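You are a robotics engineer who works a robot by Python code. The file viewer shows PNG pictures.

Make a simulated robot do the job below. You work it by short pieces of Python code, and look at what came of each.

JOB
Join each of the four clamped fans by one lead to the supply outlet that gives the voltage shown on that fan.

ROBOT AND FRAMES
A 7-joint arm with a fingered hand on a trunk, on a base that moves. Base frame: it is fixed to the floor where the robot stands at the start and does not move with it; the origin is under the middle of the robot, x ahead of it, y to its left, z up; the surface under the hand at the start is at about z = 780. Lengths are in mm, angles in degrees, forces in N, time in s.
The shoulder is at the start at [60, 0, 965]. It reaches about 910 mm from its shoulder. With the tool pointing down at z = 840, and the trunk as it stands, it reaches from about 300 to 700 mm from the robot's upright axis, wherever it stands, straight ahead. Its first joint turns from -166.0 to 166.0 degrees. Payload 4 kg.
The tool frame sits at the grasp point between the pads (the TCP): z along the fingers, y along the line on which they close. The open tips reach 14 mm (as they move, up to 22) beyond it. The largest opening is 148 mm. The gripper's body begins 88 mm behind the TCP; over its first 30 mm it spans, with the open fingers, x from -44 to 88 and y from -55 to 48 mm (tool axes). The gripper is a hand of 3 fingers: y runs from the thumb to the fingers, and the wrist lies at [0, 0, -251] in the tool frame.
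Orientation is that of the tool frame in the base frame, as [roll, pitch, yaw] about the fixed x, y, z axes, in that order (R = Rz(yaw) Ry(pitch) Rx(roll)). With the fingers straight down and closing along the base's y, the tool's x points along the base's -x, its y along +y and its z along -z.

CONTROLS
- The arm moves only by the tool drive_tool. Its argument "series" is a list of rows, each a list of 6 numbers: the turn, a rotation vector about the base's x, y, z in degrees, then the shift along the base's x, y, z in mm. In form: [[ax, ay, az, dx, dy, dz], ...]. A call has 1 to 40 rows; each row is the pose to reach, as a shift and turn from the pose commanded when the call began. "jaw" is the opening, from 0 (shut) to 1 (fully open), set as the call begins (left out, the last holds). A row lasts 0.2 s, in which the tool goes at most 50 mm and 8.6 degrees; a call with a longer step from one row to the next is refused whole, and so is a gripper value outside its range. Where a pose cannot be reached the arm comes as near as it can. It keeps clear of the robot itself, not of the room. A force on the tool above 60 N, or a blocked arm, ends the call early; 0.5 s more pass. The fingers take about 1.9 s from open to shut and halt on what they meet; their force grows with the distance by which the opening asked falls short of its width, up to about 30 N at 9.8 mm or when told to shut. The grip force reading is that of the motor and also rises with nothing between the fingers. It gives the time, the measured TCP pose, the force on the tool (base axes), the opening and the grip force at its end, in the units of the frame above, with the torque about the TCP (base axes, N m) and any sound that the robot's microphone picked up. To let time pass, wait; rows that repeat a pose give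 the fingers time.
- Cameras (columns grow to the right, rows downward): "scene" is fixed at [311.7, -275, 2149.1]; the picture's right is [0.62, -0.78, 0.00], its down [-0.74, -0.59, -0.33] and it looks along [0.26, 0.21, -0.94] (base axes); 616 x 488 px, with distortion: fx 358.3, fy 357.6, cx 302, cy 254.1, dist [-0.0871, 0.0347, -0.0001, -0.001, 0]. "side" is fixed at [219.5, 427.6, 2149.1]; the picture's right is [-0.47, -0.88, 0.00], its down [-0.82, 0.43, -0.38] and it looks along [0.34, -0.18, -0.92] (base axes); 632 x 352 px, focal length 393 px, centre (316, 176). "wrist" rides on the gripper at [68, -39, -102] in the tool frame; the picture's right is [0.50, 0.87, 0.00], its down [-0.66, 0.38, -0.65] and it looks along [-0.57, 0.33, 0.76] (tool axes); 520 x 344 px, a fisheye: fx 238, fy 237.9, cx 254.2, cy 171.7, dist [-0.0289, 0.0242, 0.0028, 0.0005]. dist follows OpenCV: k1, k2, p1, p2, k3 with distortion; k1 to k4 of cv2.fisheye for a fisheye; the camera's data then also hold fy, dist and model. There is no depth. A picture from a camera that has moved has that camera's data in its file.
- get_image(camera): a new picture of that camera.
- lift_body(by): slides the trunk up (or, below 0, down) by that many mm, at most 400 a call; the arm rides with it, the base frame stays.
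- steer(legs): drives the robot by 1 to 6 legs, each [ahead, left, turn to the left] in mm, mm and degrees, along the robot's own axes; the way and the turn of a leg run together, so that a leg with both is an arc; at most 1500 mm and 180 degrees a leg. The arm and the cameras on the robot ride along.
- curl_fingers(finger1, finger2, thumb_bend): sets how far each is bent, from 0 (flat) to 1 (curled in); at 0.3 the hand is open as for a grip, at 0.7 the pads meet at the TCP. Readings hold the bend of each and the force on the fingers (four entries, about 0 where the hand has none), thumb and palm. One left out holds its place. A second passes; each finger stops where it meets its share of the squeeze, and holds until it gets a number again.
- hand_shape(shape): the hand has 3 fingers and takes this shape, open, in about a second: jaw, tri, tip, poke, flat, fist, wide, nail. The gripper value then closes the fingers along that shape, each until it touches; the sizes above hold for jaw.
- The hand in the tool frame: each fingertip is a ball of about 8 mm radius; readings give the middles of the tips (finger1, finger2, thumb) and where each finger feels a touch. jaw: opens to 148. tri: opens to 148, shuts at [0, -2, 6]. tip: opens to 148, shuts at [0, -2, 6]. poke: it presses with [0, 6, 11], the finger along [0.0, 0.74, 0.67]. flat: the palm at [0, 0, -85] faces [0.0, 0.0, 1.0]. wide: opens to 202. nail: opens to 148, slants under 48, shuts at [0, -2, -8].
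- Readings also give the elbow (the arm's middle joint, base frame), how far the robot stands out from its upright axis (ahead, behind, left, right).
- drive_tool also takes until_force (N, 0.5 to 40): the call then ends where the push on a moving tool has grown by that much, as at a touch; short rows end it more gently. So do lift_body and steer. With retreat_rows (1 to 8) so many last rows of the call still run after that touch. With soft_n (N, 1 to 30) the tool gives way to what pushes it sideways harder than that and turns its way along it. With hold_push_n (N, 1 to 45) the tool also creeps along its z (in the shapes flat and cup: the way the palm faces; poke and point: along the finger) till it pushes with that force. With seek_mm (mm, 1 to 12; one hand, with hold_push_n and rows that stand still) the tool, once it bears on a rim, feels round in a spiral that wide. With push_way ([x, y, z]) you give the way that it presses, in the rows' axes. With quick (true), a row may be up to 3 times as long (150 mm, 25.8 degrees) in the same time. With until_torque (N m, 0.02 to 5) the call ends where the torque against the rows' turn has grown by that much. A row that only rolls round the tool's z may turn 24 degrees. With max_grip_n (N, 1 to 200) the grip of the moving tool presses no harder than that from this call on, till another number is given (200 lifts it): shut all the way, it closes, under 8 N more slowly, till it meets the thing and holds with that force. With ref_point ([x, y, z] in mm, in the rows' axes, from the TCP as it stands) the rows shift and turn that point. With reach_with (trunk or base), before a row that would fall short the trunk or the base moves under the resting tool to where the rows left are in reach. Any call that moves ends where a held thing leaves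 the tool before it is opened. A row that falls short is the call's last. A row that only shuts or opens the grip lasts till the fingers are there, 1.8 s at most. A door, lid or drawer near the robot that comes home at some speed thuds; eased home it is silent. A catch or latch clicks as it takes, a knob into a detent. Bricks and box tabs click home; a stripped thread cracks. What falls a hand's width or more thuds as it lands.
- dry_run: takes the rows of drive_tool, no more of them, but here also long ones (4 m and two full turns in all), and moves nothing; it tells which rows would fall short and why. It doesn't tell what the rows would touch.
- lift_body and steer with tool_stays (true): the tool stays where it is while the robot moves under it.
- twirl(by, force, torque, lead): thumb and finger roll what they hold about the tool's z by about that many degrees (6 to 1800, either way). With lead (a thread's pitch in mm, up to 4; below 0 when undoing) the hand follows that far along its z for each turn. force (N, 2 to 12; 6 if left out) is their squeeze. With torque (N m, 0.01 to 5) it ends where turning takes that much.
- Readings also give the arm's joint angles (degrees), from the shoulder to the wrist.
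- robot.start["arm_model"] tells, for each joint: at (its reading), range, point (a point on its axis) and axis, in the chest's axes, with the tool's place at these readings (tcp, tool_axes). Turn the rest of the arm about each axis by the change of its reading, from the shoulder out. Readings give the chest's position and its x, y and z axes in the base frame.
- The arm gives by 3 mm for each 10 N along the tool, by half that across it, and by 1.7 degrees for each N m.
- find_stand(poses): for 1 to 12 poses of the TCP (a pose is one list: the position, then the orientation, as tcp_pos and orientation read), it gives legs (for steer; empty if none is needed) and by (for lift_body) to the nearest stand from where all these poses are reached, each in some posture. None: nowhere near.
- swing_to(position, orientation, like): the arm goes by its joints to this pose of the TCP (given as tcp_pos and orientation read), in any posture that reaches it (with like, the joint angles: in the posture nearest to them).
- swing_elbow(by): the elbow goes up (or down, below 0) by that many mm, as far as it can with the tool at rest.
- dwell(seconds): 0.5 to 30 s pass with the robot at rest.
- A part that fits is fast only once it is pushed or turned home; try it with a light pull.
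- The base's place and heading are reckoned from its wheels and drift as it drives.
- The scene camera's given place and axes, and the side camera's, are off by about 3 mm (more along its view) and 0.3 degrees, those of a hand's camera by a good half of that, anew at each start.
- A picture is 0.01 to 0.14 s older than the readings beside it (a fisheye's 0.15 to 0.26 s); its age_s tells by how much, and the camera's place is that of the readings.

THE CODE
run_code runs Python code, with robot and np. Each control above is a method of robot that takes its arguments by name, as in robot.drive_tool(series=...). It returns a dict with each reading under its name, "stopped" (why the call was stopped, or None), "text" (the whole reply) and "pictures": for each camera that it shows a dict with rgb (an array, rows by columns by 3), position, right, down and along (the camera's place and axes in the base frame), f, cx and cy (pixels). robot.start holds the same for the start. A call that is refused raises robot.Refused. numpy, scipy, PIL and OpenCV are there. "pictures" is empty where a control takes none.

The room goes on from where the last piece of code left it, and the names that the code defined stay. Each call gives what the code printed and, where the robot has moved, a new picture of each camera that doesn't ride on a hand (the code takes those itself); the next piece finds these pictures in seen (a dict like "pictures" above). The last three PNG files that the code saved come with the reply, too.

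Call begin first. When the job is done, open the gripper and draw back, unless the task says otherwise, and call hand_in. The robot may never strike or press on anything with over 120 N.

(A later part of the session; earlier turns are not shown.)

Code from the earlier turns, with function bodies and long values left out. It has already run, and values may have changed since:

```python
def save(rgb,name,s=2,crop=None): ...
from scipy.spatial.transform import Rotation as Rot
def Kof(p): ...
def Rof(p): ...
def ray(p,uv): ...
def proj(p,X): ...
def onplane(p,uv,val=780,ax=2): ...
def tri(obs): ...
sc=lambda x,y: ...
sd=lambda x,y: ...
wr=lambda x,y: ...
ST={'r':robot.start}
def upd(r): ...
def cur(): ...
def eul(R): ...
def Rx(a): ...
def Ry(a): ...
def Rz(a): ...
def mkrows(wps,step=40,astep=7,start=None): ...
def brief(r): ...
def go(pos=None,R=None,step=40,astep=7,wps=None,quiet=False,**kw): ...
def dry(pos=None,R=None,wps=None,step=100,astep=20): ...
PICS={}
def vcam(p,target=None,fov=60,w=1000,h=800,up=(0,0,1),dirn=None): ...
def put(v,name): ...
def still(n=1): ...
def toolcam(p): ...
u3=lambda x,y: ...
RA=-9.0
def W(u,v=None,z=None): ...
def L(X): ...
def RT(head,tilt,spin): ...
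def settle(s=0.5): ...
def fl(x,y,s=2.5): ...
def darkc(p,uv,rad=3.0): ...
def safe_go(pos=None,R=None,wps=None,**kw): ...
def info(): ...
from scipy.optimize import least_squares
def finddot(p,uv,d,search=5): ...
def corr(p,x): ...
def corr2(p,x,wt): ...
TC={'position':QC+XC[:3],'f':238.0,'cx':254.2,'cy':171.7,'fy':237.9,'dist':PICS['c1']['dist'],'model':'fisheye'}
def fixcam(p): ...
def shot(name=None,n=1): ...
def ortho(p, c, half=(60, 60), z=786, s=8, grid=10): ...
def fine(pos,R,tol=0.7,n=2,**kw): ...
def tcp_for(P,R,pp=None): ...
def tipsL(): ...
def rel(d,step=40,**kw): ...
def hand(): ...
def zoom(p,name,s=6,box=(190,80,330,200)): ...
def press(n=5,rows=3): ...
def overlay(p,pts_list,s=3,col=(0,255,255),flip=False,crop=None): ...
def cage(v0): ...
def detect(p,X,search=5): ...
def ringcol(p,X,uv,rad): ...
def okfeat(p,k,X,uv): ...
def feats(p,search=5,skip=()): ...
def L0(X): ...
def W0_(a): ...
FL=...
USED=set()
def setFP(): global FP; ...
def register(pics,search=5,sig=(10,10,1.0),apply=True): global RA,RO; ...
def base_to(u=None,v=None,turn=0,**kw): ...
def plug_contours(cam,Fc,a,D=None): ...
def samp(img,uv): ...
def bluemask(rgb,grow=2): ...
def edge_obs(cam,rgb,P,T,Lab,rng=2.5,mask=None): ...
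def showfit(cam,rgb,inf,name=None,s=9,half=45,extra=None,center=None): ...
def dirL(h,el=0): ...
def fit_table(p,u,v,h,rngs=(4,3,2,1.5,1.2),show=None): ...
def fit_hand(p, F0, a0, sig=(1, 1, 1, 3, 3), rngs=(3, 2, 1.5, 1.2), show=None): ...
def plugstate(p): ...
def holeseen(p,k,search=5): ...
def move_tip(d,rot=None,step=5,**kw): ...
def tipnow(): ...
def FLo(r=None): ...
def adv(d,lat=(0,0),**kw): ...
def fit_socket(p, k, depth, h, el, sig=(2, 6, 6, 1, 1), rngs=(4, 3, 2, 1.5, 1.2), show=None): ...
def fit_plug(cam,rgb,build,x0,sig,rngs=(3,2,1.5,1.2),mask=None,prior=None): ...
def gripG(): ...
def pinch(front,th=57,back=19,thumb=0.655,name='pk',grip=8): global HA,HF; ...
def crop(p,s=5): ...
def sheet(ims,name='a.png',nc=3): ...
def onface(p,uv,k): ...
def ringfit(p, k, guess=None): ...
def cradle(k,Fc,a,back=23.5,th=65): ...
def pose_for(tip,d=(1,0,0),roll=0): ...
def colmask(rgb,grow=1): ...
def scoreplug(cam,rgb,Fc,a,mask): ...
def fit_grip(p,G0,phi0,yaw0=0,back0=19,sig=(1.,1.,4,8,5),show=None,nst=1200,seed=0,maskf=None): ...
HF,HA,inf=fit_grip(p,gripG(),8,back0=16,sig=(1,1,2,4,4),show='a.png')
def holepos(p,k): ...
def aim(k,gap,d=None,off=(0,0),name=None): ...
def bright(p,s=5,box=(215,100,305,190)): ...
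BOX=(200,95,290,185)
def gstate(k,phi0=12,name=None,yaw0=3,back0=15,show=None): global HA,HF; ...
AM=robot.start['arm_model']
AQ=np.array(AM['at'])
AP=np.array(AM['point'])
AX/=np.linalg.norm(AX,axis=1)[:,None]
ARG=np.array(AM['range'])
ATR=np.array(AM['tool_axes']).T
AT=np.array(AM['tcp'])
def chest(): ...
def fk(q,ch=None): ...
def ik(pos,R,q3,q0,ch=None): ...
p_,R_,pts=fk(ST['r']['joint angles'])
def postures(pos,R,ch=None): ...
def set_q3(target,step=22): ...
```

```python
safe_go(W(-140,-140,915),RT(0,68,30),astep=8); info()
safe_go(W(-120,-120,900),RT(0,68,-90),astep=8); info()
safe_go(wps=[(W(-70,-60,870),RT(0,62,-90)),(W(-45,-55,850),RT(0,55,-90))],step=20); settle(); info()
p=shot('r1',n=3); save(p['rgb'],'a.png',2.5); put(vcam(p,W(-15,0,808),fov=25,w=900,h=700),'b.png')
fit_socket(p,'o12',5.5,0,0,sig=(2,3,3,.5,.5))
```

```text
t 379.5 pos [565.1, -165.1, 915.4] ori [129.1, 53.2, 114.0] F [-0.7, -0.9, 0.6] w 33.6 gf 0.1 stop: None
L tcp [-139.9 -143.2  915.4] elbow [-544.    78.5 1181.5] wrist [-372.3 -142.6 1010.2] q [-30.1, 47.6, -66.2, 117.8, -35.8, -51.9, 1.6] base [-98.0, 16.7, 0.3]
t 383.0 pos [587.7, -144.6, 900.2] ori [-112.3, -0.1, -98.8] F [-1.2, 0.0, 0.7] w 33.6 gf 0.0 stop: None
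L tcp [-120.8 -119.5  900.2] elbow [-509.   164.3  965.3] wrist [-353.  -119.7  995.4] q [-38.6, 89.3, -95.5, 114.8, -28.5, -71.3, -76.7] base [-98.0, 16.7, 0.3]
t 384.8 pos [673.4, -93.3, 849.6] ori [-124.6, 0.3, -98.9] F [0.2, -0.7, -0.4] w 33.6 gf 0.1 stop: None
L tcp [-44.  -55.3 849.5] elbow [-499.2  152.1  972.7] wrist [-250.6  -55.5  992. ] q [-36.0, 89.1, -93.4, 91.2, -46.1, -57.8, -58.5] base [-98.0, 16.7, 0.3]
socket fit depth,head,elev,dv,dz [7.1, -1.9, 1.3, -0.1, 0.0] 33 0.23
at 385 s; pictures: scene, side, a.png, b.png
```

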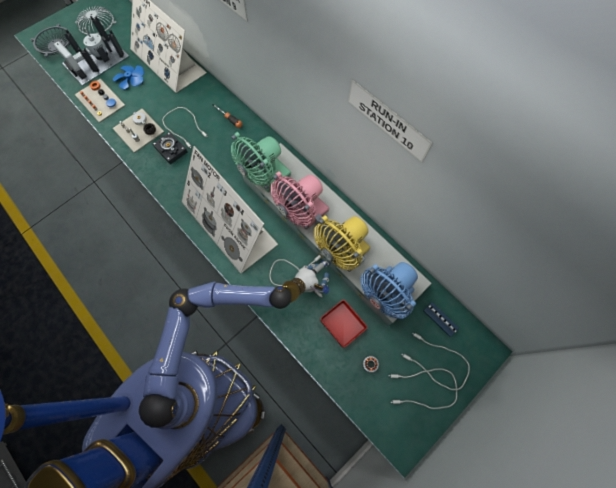

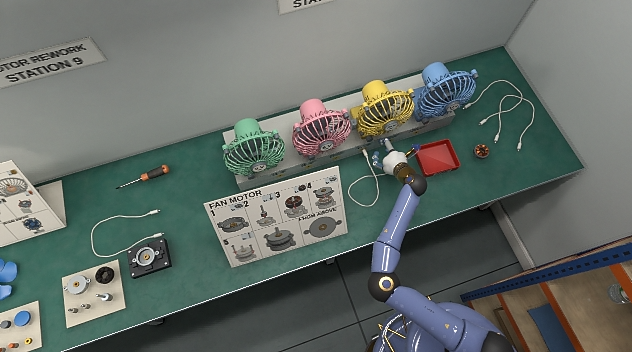

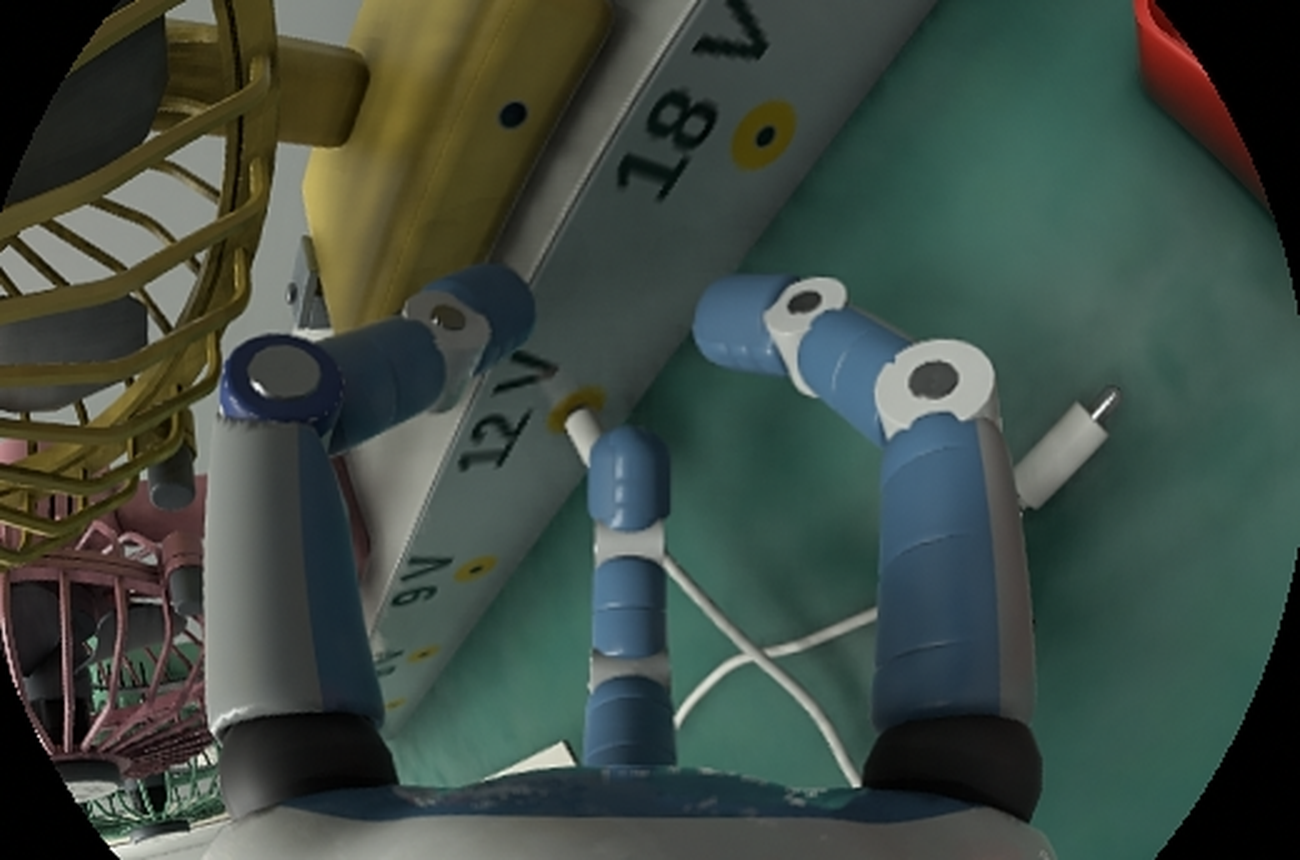

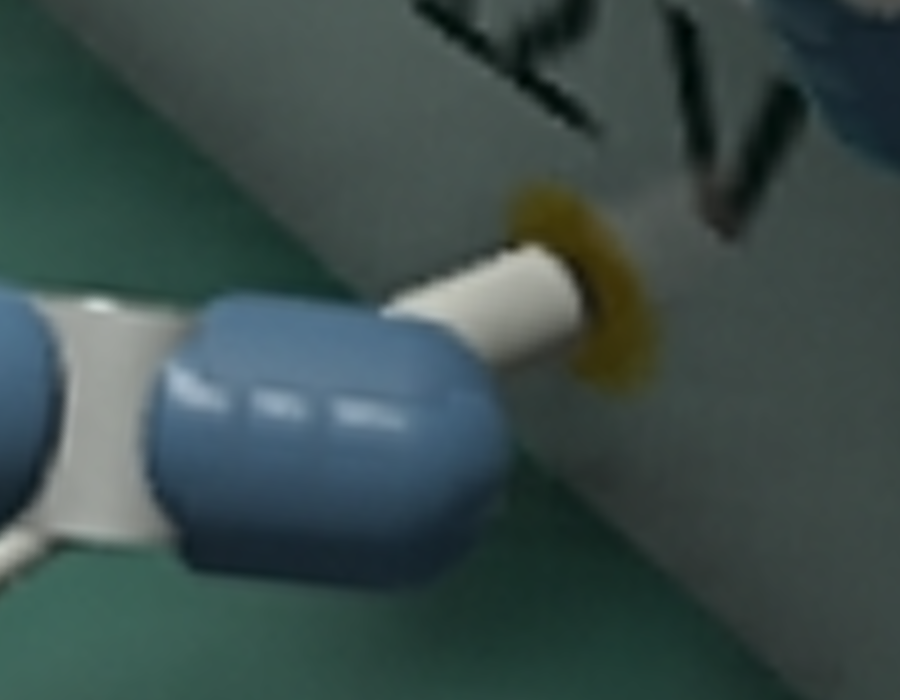

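```python
safe_go(W(-70,0,860),RT(0,66,-90),step=20,quiet=True); set_q3(-55)
GP=np.array([0,-7.5,5.])
def regrip(k,depth,th=70,back=18.5,force=12):
    R=RT(0,th,-90); G=np.array(FL[k],float)+[depth-9.5-back,0,0]
    upd(robot.curl_fingers(finger1=0.64,finger2=0.64,thumb_bend=0.595))
    T=tcp_for(W(G+[-8,0,22]),R,GP); safe_go(T,R,step=10,astep=3,quiet=True); fine(T,R); settle()
    p=shot(n=2); Fc,a,x=fit_socket(p,k,depth,0,0,sig=(1.5,2,2,.8,.8)); G=Fc-back*a
    d=G-L(p['tcp']+p['Rt']@GP); print('to grip',d)
    rel([0,d[1],0],quiet=True); r=rel([d[0],0,d[2]],step=2,until_force=3,quiet=True); print(r['stopped']); settle(); hand()
    p=shot(n=2); Fc,a,x=fit_socket(p,k,x[0],0,0,sig=(1.,2,2,.8,.8)); d=Fc-back*a-L(p['tcp']+p['Rt']@GP); print('left',d); ims=[bright(p,box=BOX)]
    if np.linalg.norm(d)>.8: rel(np.clip(d,-2.5,2.5),quiet=True)
    upd(robot.drive_tool(series=still(6),jaw=0,max_grip_n=5)); settle(); hand(); print(FLo())
    upd(robot.drive_tool(series=still(4),jaw=0,max_grip_n=force)); settle(); hand(); print(FLo()); ims.append(bright(shot(),box=BOX))
    return ims
ims=regrip('o12',6); info(); sheet(ims,nc=2)
```

```text
-> [-45.  69. -70. 103. -29. -38. -97.] dev 13
-> [ -38.   55.  -55.  103.  -21.  -31. -120.] dev 6
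L tcp [-72.    3.1 858.3] elbow [-545.9  137.6 1136.5] wrist [-301.1    4.8  960.8] q [-38.2, 56.1, -55.6, 102.9, -20.6, -31.5, -119.7] base [-98.0, 16.7, 0.3]
socket fit depth,head,elev,dv,dz [6.0, 0.5, -2.2, -0.1, 0.4] 53 0.21
to grip [  7.9   0.7 -18.8]
None
tips [[17.1, 10.3, 5.7], [-17.8, 9.8, 5.6], [0.9, -27.3, 6.1]] bend [0.64, 0.64, 0.59] ff [0.0, 0.0, 0.1, 0.0, 0.0, 0.0] gf 0.1 F [0.1, -0.8, 1.0] touch None
socket fit depth,head,elev,dv,dz [5.5, -0.3, -1.5, -0.1, 0.8] 58 0.23
left [ 0.1  0.5 -1.1]
tips [[6.0, 4.2, 6.0], [-7.2, 2.6, 5.5], [-0.2, -20.0, 5.8]] bend [0.7, 0.7, 0.64] ff [4.6, 4.1, 0.1, 0.1, 5.5, 0.0] gf 5.0 F [1.1, -0.7, 1.6] touch [[2.8, -0.5, 5.4], [-2.0, -0.5, 5.0], [0.2, -13.9, 8.5]]
[0.8 0.3 1.7]
tips [[6.0, 4.2, 6.0], [-5.9, 3.2, 4.7], [0.2, -18.4, 6.2]] bend [0.7, 0.71, 0.64] ff [10.0, 9.4, 0.1, 0.0, 11.8, 0.0] gf 11.8 F [1.7, -0.1, 2.5] touch [[1.7, 0.4, 5.4], [-2.1, -0.2, 4.2], [-0.1, -13.7, 8.3]]
[2.  0.2 2.3]
L tcp [-28.8   0.3 805.4] elbow [-507.8  137.  1057.7] wrist [-264.8   -0.4  890.8] q [-33.9, 70.4, -55.2, 92.6, -8.9, -35.5, -120.2] base [-98.0, 16.7, 0.3]
at 400 s; pictures: scene, side, a.png
```

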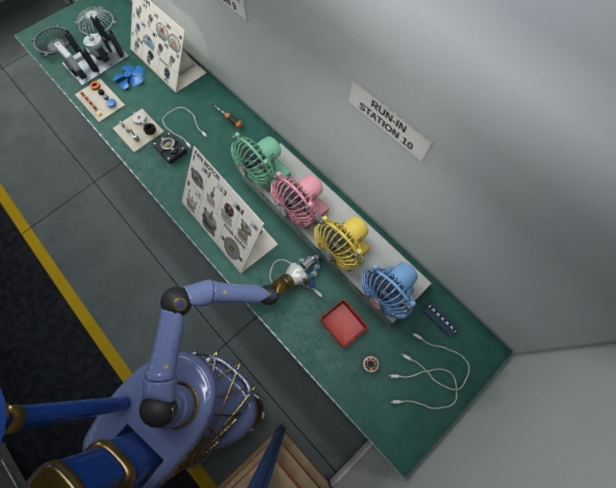

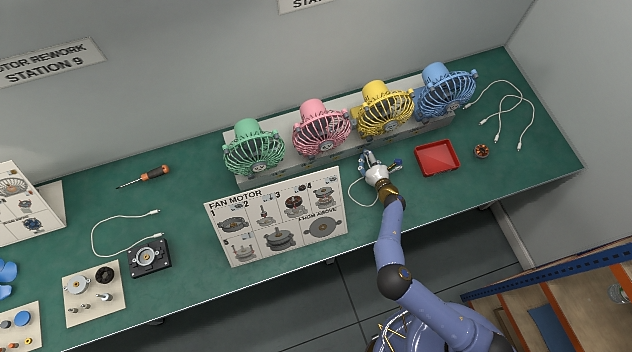

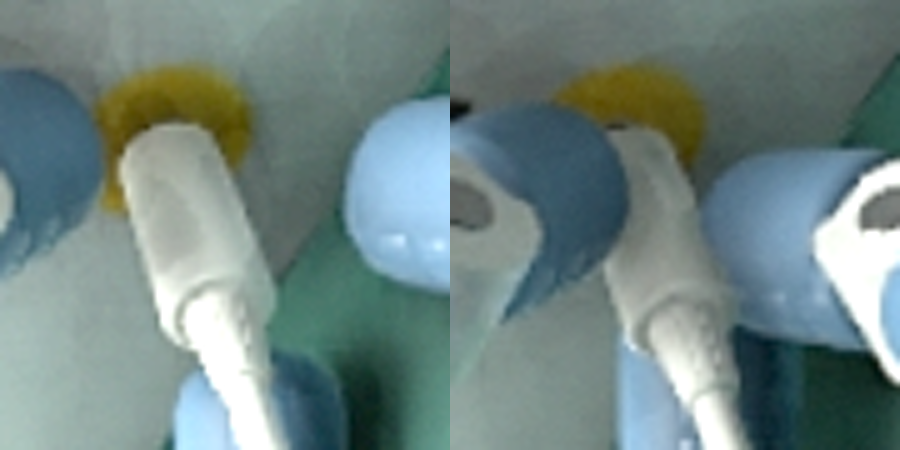

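```python
def gapnow(p,k):
    c,rad,n=ringfit(p,k) if k[0]=='o' else (None,0,0)
    if c is None: return np.nan
    d=ray(TC,proj(p,W(c))); o=TC['position']; s=np.linalg.lstsq(np.c_[HA,-d],o-HF,rcond=None)[0]; return s[0]
def meanT(n=6):
    T=[];Fs=[]
    for i in range(n): r=settle(); T.append(r['wrist_torque']); Fs.append(r['mean force'])
    return np.mean(Fs,0)@Rz(RA),np.round(np.mean(T,0)@Rz(RA)*1000)
p=shot('r2',n=3); HF,HA,inf=fit_grip(p,gripG(),19,back0=16,sig=(1,1,2,2,2),maskf=lambda r:bluemask(r,1),show='a.png'); print(plugstate(p),gapnow(p,'o12'),meanT())
ims=[]
for d in [2,1.5,1.5,1.5,1.5,1.5,1.5,1.5,1.5]:
    r=adv(d); p=shot(); ims.append(bright(p,box=BOX)); print('    gap %.1f'%gapnow(p,'o12'),[k for k in r if k not in ST['r0keys']] if 'r0keys' in ST else '')
    ST.setdefault('r0keys',set(r))
    if FLo()[0]<-17: break
sheet(ims,'b.png')
```

```text
grip fit dx,dup,back,phi,yaw [0.3, -0.0, 15.3, 19.2, 0.1] 40 0.25 score 172
(array([  4.1,  -0.5, 809.1]), array([ 1., -0., -0.])) 5.972032782026681 (array([2.6, 0.1, 2.8]), array([  4., -70.,  10.]))
tip [  4.3   0.  808.3] F [-0.4  0.3  2.3] tips [  5.3   4.1   5.9  -5.8   3.9   4.9  -0.4 -17.7   5.2] ff [11.6 10.4 12.2]  
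    gap 4.7 
tip [  4.8   0.  808.1] F [-2.6  0.5  2.8] tips [  4.8   4.7   5.2  -5.8   3.9   4.9  -0.4 -17.7   5.2] ff [12.3 10.  13. ]  
    gap 4.3 []
tip [  5.2  -1.  809.4] F [-4.5  0.6  1.9] tips [  4.8   4.7   5.2  -6.3   4.9   5.3   0.4 -17.3   5. ] ff [12.5 10.9 12.2]  
    gap nan []
tip [  6.6  -1.2 809.7] F [-7.   0.5  2.6] tips [  4.8   4.7   5.2  -6.3   4.9   5.3   0.7 -16.6   4.6] ff [13.4 11.3 13.9]  
    gap nan []
tip [  7.   -1.1 810. ] F [-9.7 -0.   3. ] tips [  5.5   6.2   5.8  -5.5   4.2   6.2   0.5 -17.6   5.2] ff [13.7 11.6 14.8]  
    gap 2.0 []
tip [  8.7   0.6 810.4] F [-8.3 -0.3  3.1] tips [  5.5   6.2   5.8  -5.5   4.2   6.2  -0.1 -17.    3.7] ff [13.8 11.5 14.6]  
    gap 0.6 []
tip [ 10.3   0.9 809.3] F [-8.1 -0.4  2.6] tips [  6.1   5.2   6.8  -5.3   5.9   4.6   0.1 -17.5   4.9] ff [13.7 12.1 14.4]  ['heard: snap']
    gap -1.0 ['heard']
tip [ 12.3  -0.1 809.6] F [-9.4 -0.6  2.4] tips [  6.1   5.2   6.8  -5.3   5.9   4.6   0.1 -17.5   4.9] ff [15.4  0.1 14.2]  
    gap nan []
tip [ 12.7  -0.1 809.7] F [-13.1   0.5   2. ] tips [  6.1   5.2   6.8  -5.3   5.9   4.6   0.  -17.5   4.2] ff [15.9 13.  16.6]  
    gap nan []
at 413 s; pictures: scene, side, a.png, b.png
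```

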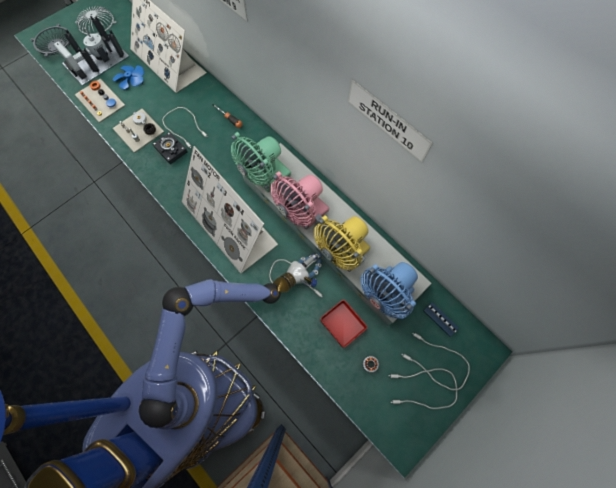

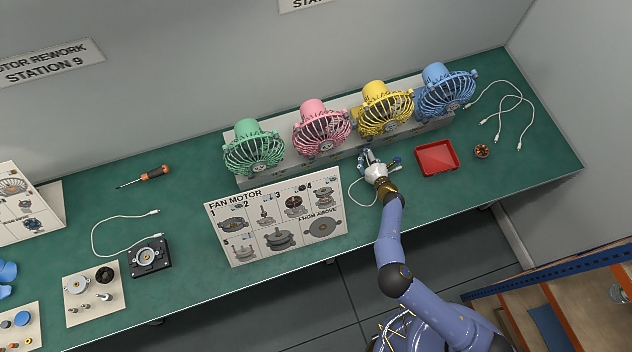

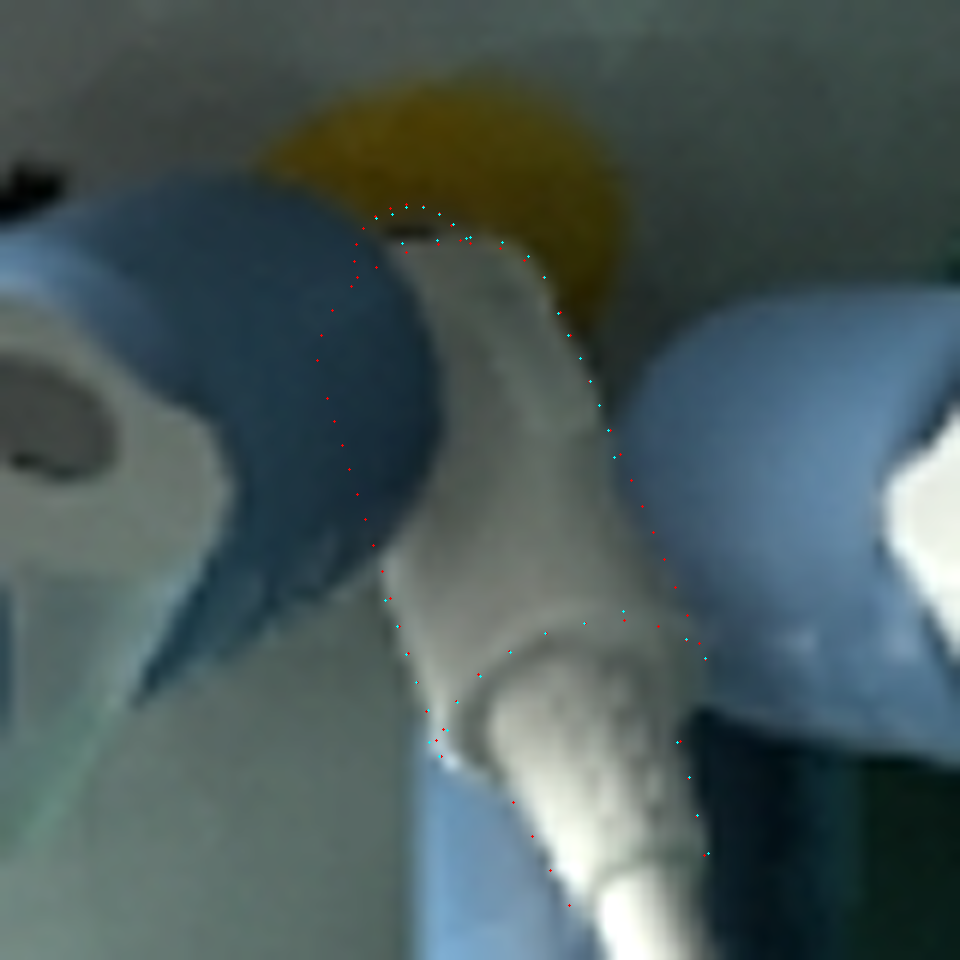

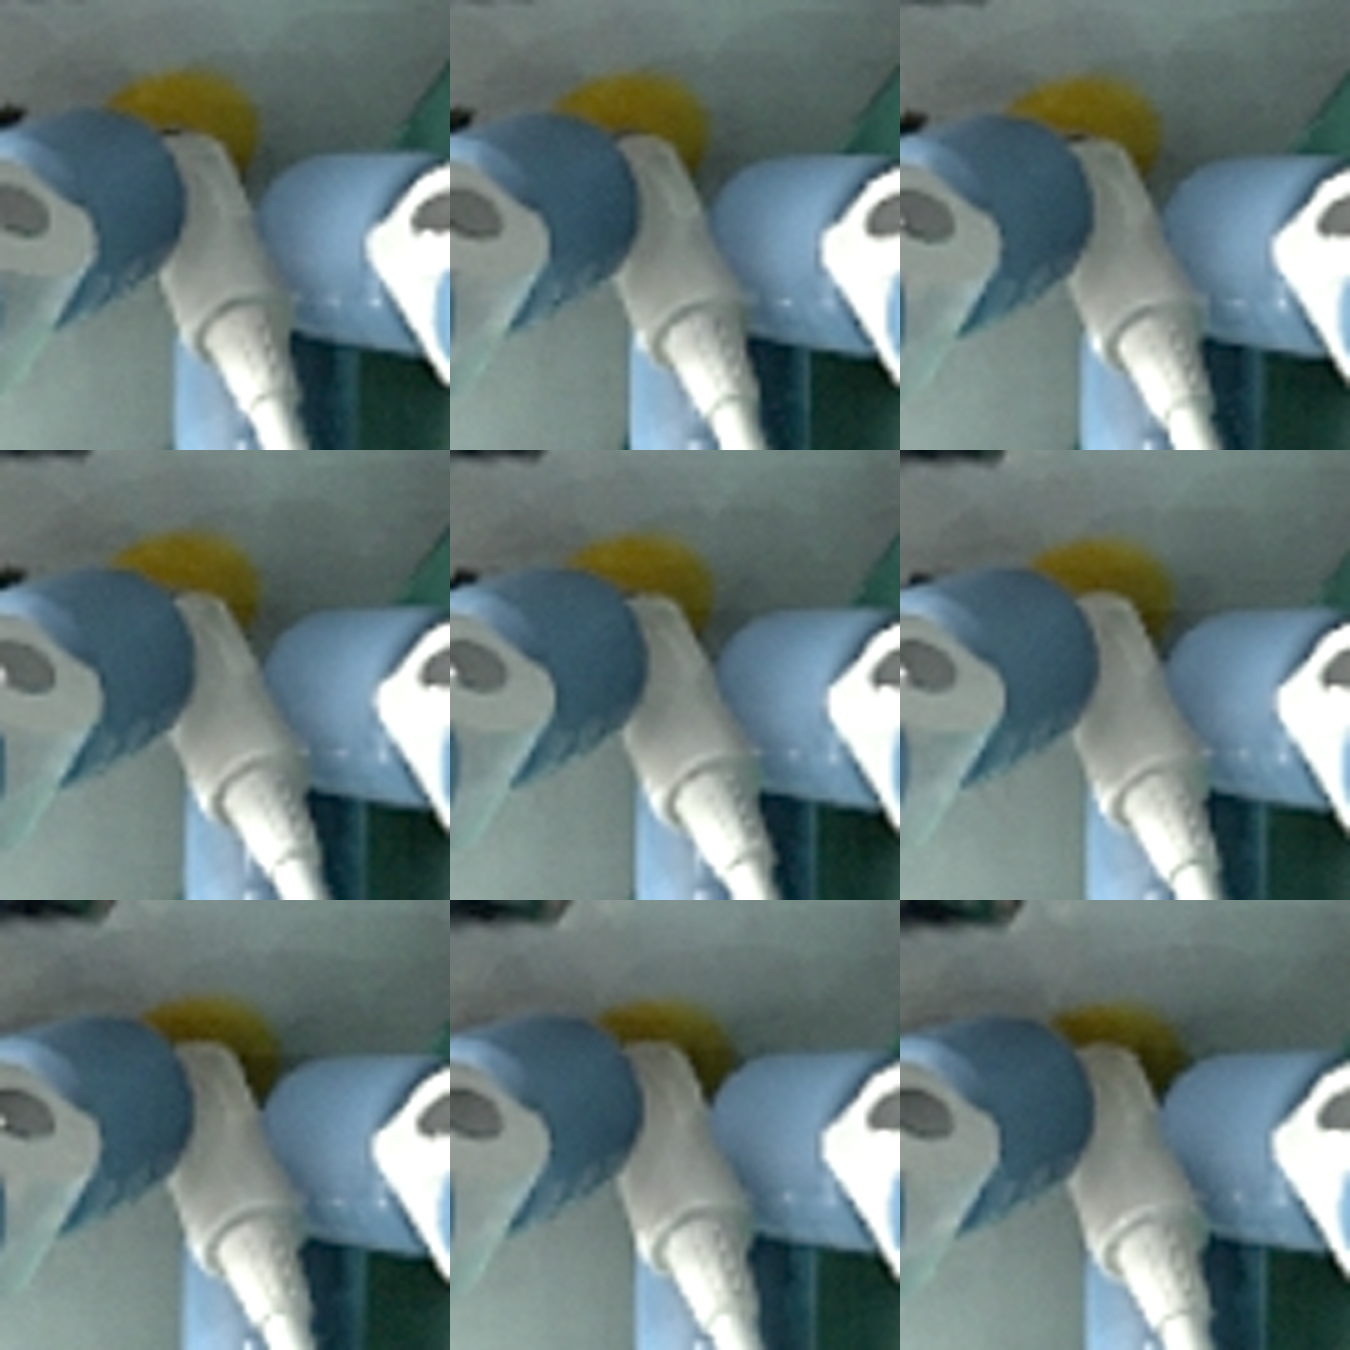

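```python
for i in range(14):
    r=adv(-2.5)
    if tipnow()[0]<-8: break
hand()
p=shot('r3',n=3); HF,HA,inf=fit_grip(p,gripG(),14,back0=16,sig=(1,1,2,5,3),show='a.png'); print(plugstate(p))
```

```text
tip [ 12.5  -0.1 809.4] F [-9.9  0.8  1.9] tips [  6.2   3.9   6.4  -4.2   5.1   4.    0.6 -17.7   3.7] ff [15.4  0.  14.4]  
tip [  9.9   0.3 808.3] F [-4.5  0.9  3. ] tips [  6.    2.6   5.7  -5.6   3.8   4.4   0.2 -18.8   5.2] ff [12.8 10.9 15.6]  
tip [  9.4   0.4 809. ] F [1.9 1.3 3.2] tips [  7.3   3.1   6.3  -4.2   2.8   4.5   0.  -19.2   6.2] ff [11.8  9.7 14.7]  
tip [  8.   -0.  808.8] F [6.  1.3 3.5] tips [  7.3   1.9   6.1  -4.4   3.    4.5   0.2 -20.2   5.9] ff [10.5  9.1 13.9]  
tip [  6.    0.5 808.7] F [7.8 0.7 3.8] tips [  7.3   1.9   6.1  -4.4   3.    4.5   0.2 -20.2   5.9] ff [ 9.7  9.5 12.9]  
tip [  4.6   1.2 809.4] F [7.8 1.  2.4] tips [  7.3   1.9   6.1  -4.4   3.    4.5   0.2 -20.2   5.9] ff [10.3 10.3 12.1]  
tip [ -0.8  -0.1 807.9] F [ 0.3 -0.3  0.8] tips [  5.5   1.6   5.8  -4.4   3.    4.5  -0.4 -19.2   5.5] ff [13.6  0.  10.2]  ['heard: pop']
tip [ -3.4  -0.9 808.4] F [-0.2 -0.1 -0.1] tips [  5.5   1.6   5.8  -4.4   3.    4.5  -0.4 -19.2   5.5] ff [13.6  0.  10. ]  
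tip [ -7.1  -1.2 808. ] F [-0.1 -0.  -0.2] tips [  5.5   1.6   5.8  -4.4   3.    4.5  -0.4 -19.2   5.5] ff [13.6  0.  10.1]  
tip [ -9.3  -1.6 809.2] F [0.  0.1 0.1] tips [  5.5   1.6   5.8  -4.4   3.    4.5  -0.4 -19.2   5.5] ff [13.6  0.  10.1]  
tips [[5.5, 1.6, 5.8], [-4.4, 3.0, 4.5], [-0.4, -19.2, 5.5]] bend [0.71, 0.72, 0.64] ff [13.6, 0.0, 0.0, 0.0, 10.1, 0.0] gf 11.7 F [0.7, 0.0, -1.0] touch [[3.1, -0.8, 4.4], None, [0.6, -14.1, 7.2]]
grip fit dx,dup,back,phi,yaw [0.3, -0.7, 15.9, 10.5, 1.3] 28 0.25 score 124
(array([ -8.6,  -2.9, 805.9]), array([ 1. , -0. , -0.2]))
at 424 s; pictures: scene, side, a.png
```

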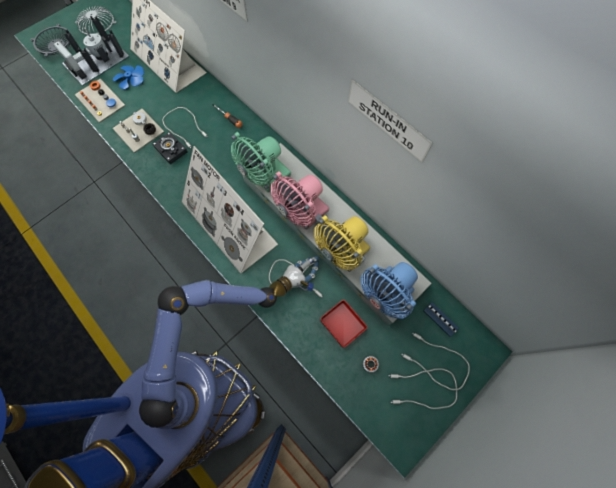

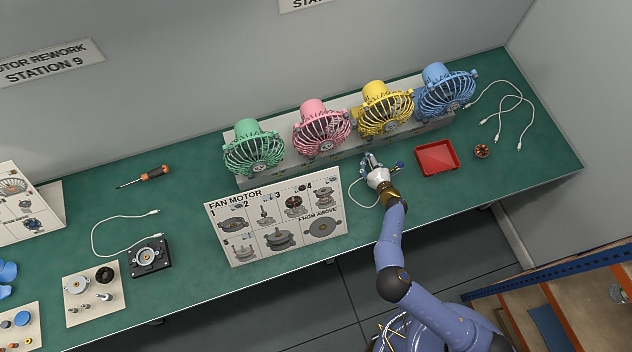

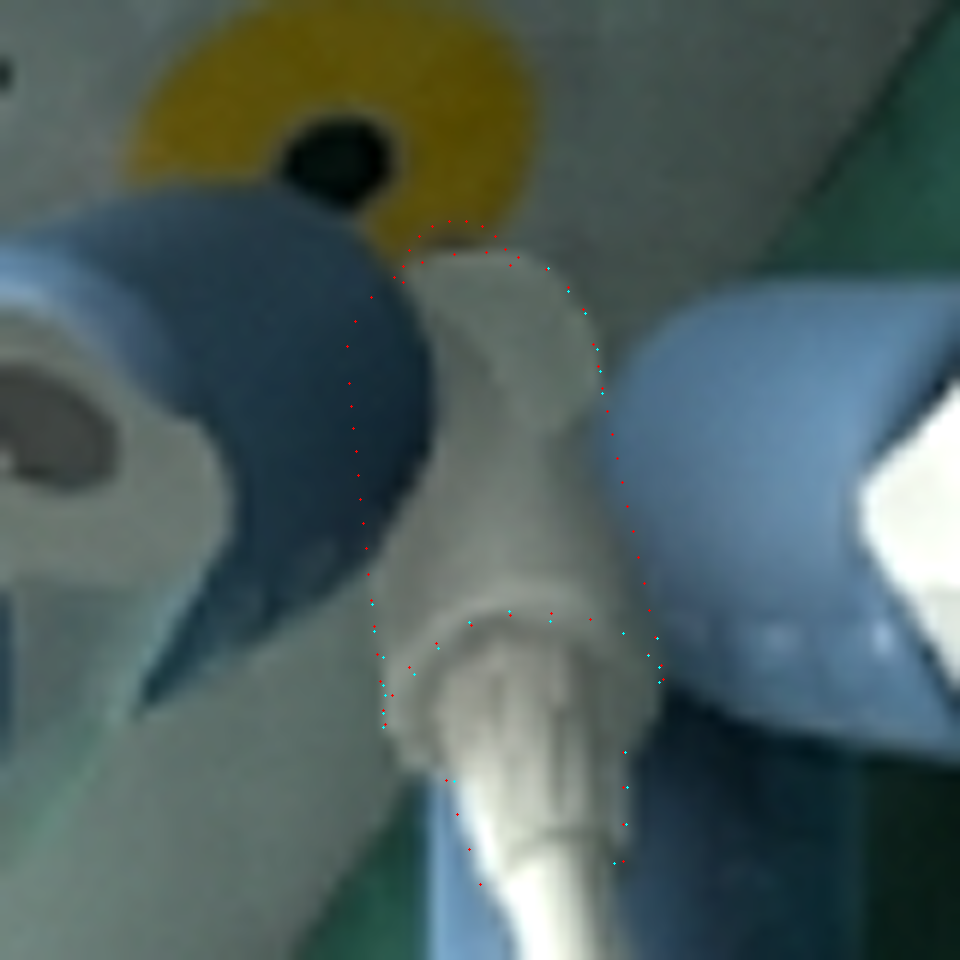

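```python
USED.discard('o12')
w1=pose_for((-55,0,830),dirL(0,-12)); w2=pose_for((-70,-60,880),dirL(0,-4)); w3=pose_for((-50,-313.6,873))
safe_go(wps=[w1,w2],step=12,astep=3); info(); hand()
safe_go(wps=[w3],step=12,astep=3); settle(); hand(); info()
p=shot('r4',n=3); register([p],6,sig=(3,3,.2),apply=False); save(p['rgb'],'a.png',2.5)
HF,HA,inf=fit_grip(p,gripG(),10,back0=16,sig=(1,1,2,4,3),show='b.png'); print(plugstate(p),holeseen(p,'jB'))
```

```text
t 426.3 pos [618.4, -88.2, 876.2] ori [-104.6, 0.1, -97.9] F [-0.2, 0.3, 0.2] w 9.9 gf 12.4 stop: None
L tcp [-99.2 -59.  876.2] elbow [-530.2  135.8 1113.5] wrist [-342.   -63.4  939.5] q [-37.2, 60.6, -61.9, 113.8, -12.1, -53.1, -123.0] base [-98.0, 16.7, 0.3]
tips [[5.5, 1.6, 5.8], [-4.4, 3.0, 4.5], [-0.4, -19.2, 5.5]] bend [0.71, 0.72, 0.64] ff [13.4, 0.2, 0.0, 0.0, 10.4, 0.0] gf 12.4 F [-0.2, 0.3, 0.2] touch [[1.9, -0.1, 5.1], None, [0.9, -13.9, 7.8]]
t 431.1 pos [594.9, -342.0, 864.6] ori [-100.6, 0.2, -97.7] F [0.2, -0.9, -0.8] w 9.9 gf 12.5 stop: None
tips [[5.5, 1.6, 5.8], [-4.4, 3.0, 4.5], [-0.4, -19.2, 5.5]] bend [0.71, 0.72, 0.64] ff [13.3, 0.0, 0.0, 0.0, 10.3, 0.0] gf 11.6 F [-0.4, 0.0, -1.0] touch [[1.5, -0.1, 5.2], None, [1.1, -14.1, 7.3]]
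L tcp [ -83.2 -313.2  864.6] elbow [-439.6  -48.9 1054.2] wrist [-329.9 -318.1  910.8] q [1.2, 71.0, -60.5, 92.8, -22.9, -72.8, -116.8] base [-98.0, 16.7, 0.3]
reg ['o12', 'o18', 'jB', 'jY'] [2.06, 1.65, 0.14] res med/max 0.33 0.88
grip fit dx,dup,back,phi,yaw [0.7, -0.3, 15.7, 8.2, 1.1] 41 0.23 score 177
(array([ -51.4, -313.8,  869.6]), array([ 1., -0., -0.])) (array([  15. , -313. ,  871.3]), array([228. ,  76.9]))
at 432 s; pictures: scene, side, a.png, b.png
```

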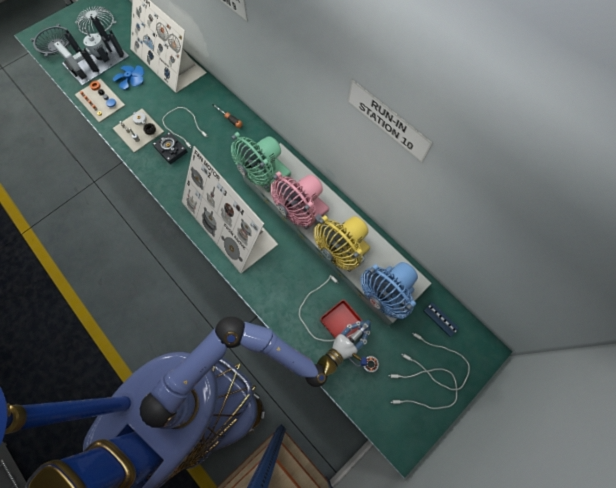

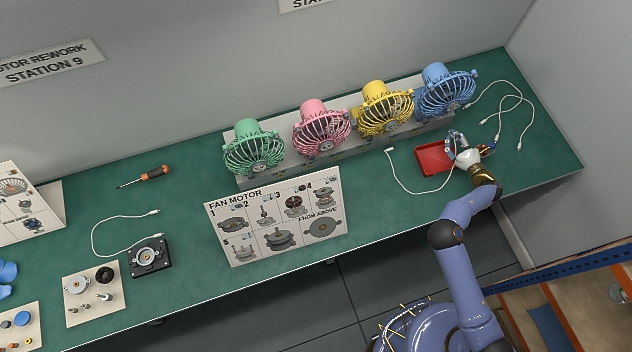

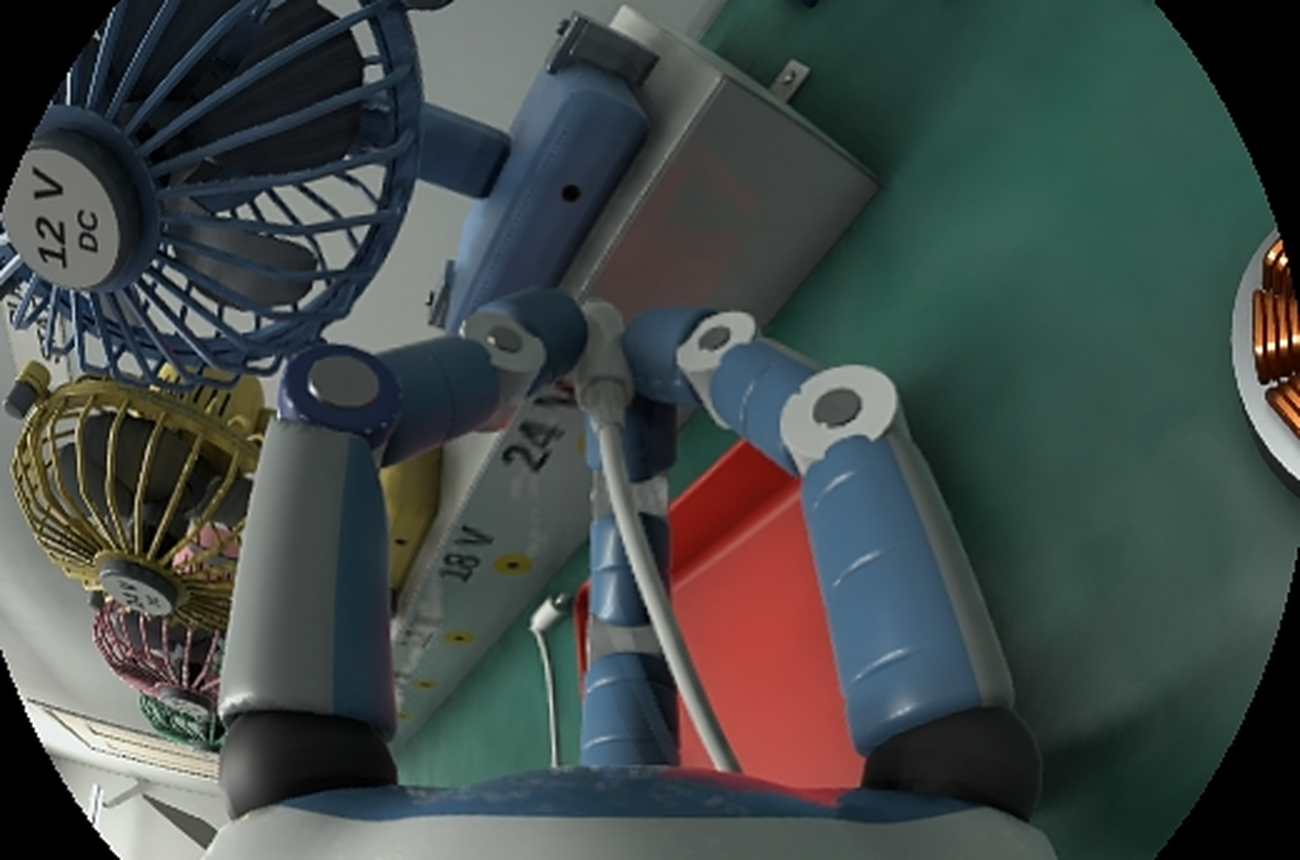

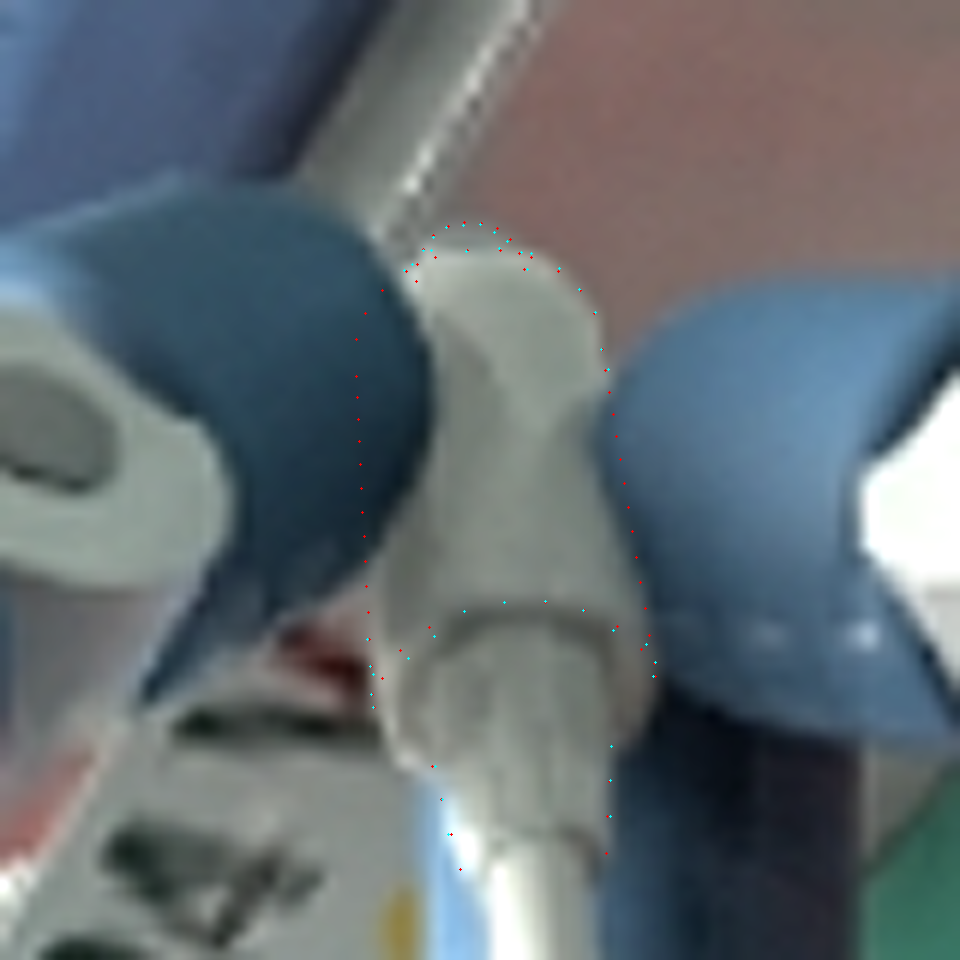

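```python
u25=lambda x,y:((x+.5)/2.5-.5,(y+.5)/2.5-.5)
for n,pts in [('r4',[(725,77),(640,186),(580,268)]),('r1',[(690,10),(600,150),(530,275)]),('p5',[(515,5),(440,160)]),('q1',[(515,5),(420,195)])]:
    for q_ in pts: print(n,onface(PICS[n],u25(*q_),'o12'),end=' ')
    print()
ls=[W(np.c_[np.zeros(40),np.linspace(-380,100,40),np.full(40,z)]) for z in(855.5,780)]
put(overlay(PICS['r4'],ls,s=6,crop=(170,0,370,170)),'a.png')
p=shot('r5'); put(overlay(seen['side'],[W0_(np.array([[0,-380,780],[0,480,780]]))],s=6,crop=(350,110,520,220)),'b.png')
```

```text
r4 [   0.  -374.1  853.3] r4 [   0.  -330.2  856.7] r4 [   0.  -294.9  859.5] 
r1 [   0.  -128.4  853.4] r1 [  0.  -90.6 854. ] r1 [  0.  -54.  854.2] 
p5 [  0.  -55.8 852.2] p5 [  0.  -12.6 852.4] 
q1 [  0.  -47.7 853.1] q1 [  0.    8.7 854.6]
at 432 s; pictures: a.png, b.png
```

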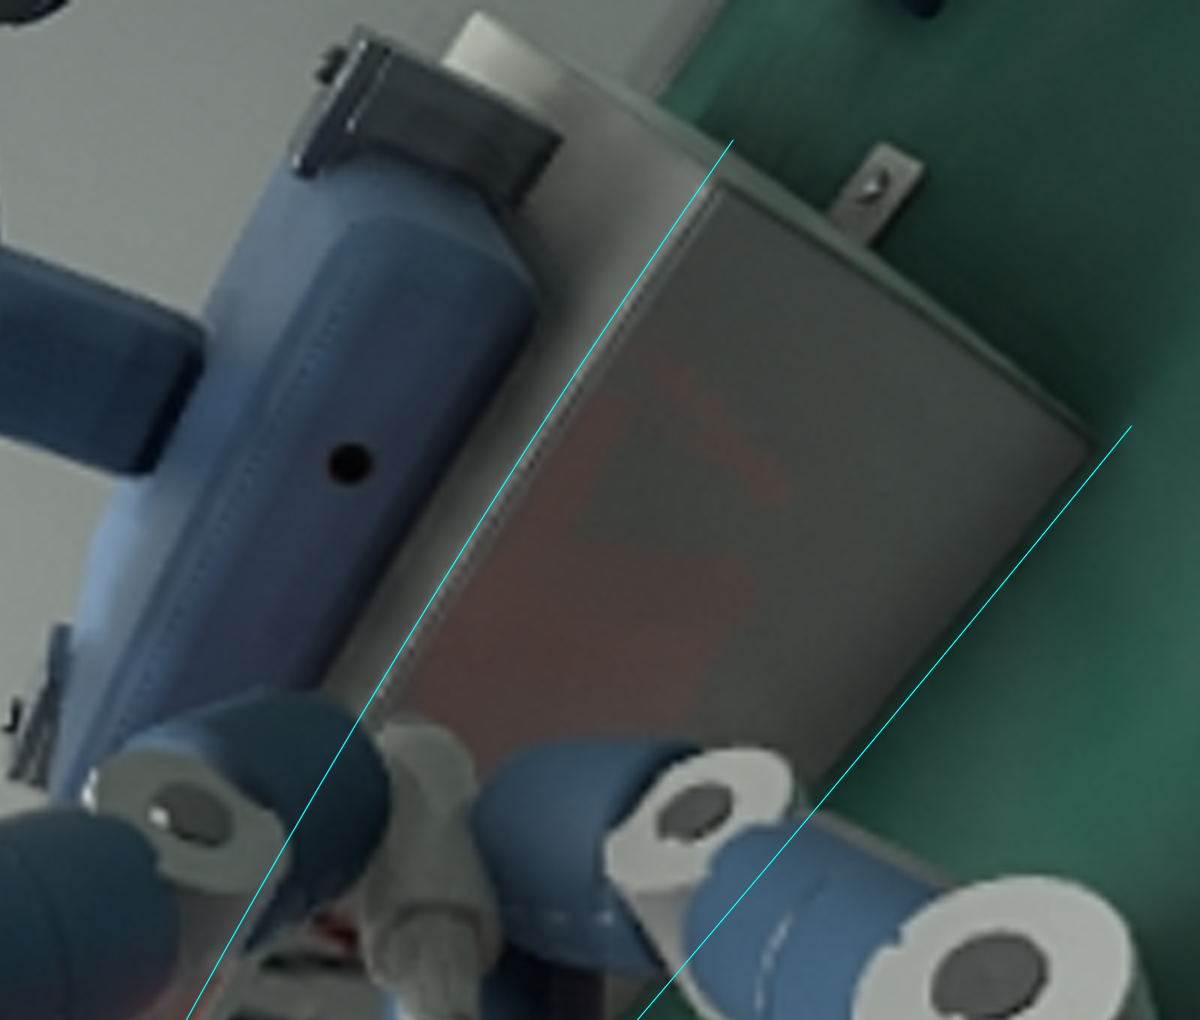

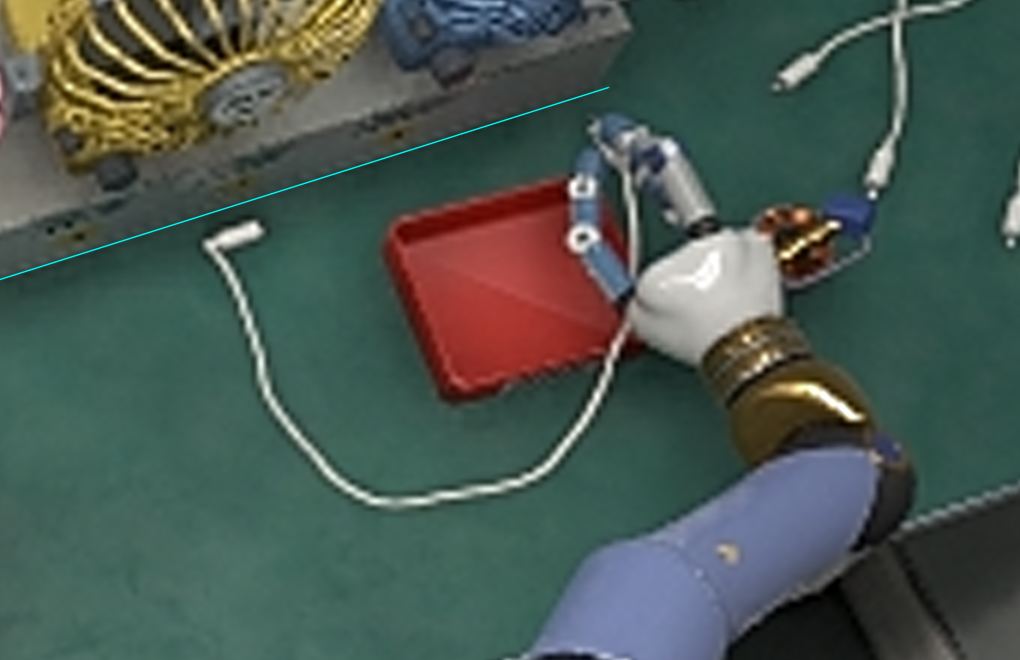

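```python
U=np.array([1.,0,0])
aim('jB',30,U); 
p=shot('r6',n=3); HF,HA,inf=fit_grip(p,gripG(),8.5,yaw0=1,back0=15.7,sig=(.8,.8,1.5,2,2),show='b.png')
aim('jB',14,U); aim('jB',8)
ims=[bright(shot(),box=BOX)]
for d in [4,2,1.5,1.5,1.5]:
    adv(d); p=shot(); ims.append(bright(p,box=BOX)); t,a=plugstate(p); print('   tip',t,'hole',holeseen(p,'jB',3)[0])
    if FLo()[0]<-2: break
sheet(ims)
```

```text
tip [ -51.4 -313.8  869.6] dir [99.9 -0.  -4.3] hole [  15.  -313.   871.3] move [36.4  0.7  1.7] rot [ 0.  -2.5  0. ]
grip fit dx,dup,back,phi,yaw [0.5, -0.4, 16.0, 8.3, 1.6] 31 0.25 score 137
tip [ -15.  -312.2  872.3] dir [100.   -0.1  -0.1] hole [  15.  -312.6  871.8] move [16.  -0.3 -0.5] rot [ 0. -0.  0.]
tip [   1.1 -312.7  872.9] dir [100.   -0.1  -0.1] hole [  15.  -313.2  871.6] move [ 5.9 -0.5 -1.3] rot [0. 0. 0.]
tip [  10.3 -313.3  869.9] F [ 0.4 -0.1 -0.2] tips [  5.5   1.6   5.8  -4.4   3.    4.5  -0.4 -19.2   5.5] ff [13.3  0.  10. ]  
   tip [  10.6 -313.6  870.8] hole [  15.  -313.3  872.1]
tip [  11.8 -313.   869.9] F [-0.  -0.1 -0.1] tips [  5.5   1.6   5.8  -4.4   3.    4.5  -0.4 -19.2   5.5] ff [13.4  0.  10.1]  
   tip [  12.5 -313.7  869.9] hole [  15.  -312.9  871.8]
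tip [  13.7 -313.1  869.8] F [ 0.1  0.3 -0.3] tips [  5.5   1.6   5.8  -4.4   3.    4.5  -0.4 -19.2   5.5] ff [13.3  0.  10.1]  
   tip [  13.9 -313.7  870. ] hole [  15.  -313.4  871.8]
tip [  14.9 -312.4  870.6] F [-0.2  0.3 -0.4] tips [  5.5   1.6   5.8  -4.4   3.    4.5  -0.4 -19.2   5.5] ff [13.3  0.  10.1]  
   tip [  15.6 -313.6  870.9] hole [  15.  -314.5  872.3]
tip [  16.9 -314.6  871.1] F [-0.6  0.4  0.5] tips [  5.5   1.6   5.8  -4.4   3.    4.5  -0.4 -19.2   5.5] ff [13.3  0.  10.9]  
   tip [  17.5 -314.4  871.2] hole None
at 442 s; pictures: scene, side, b.png, a.png
```

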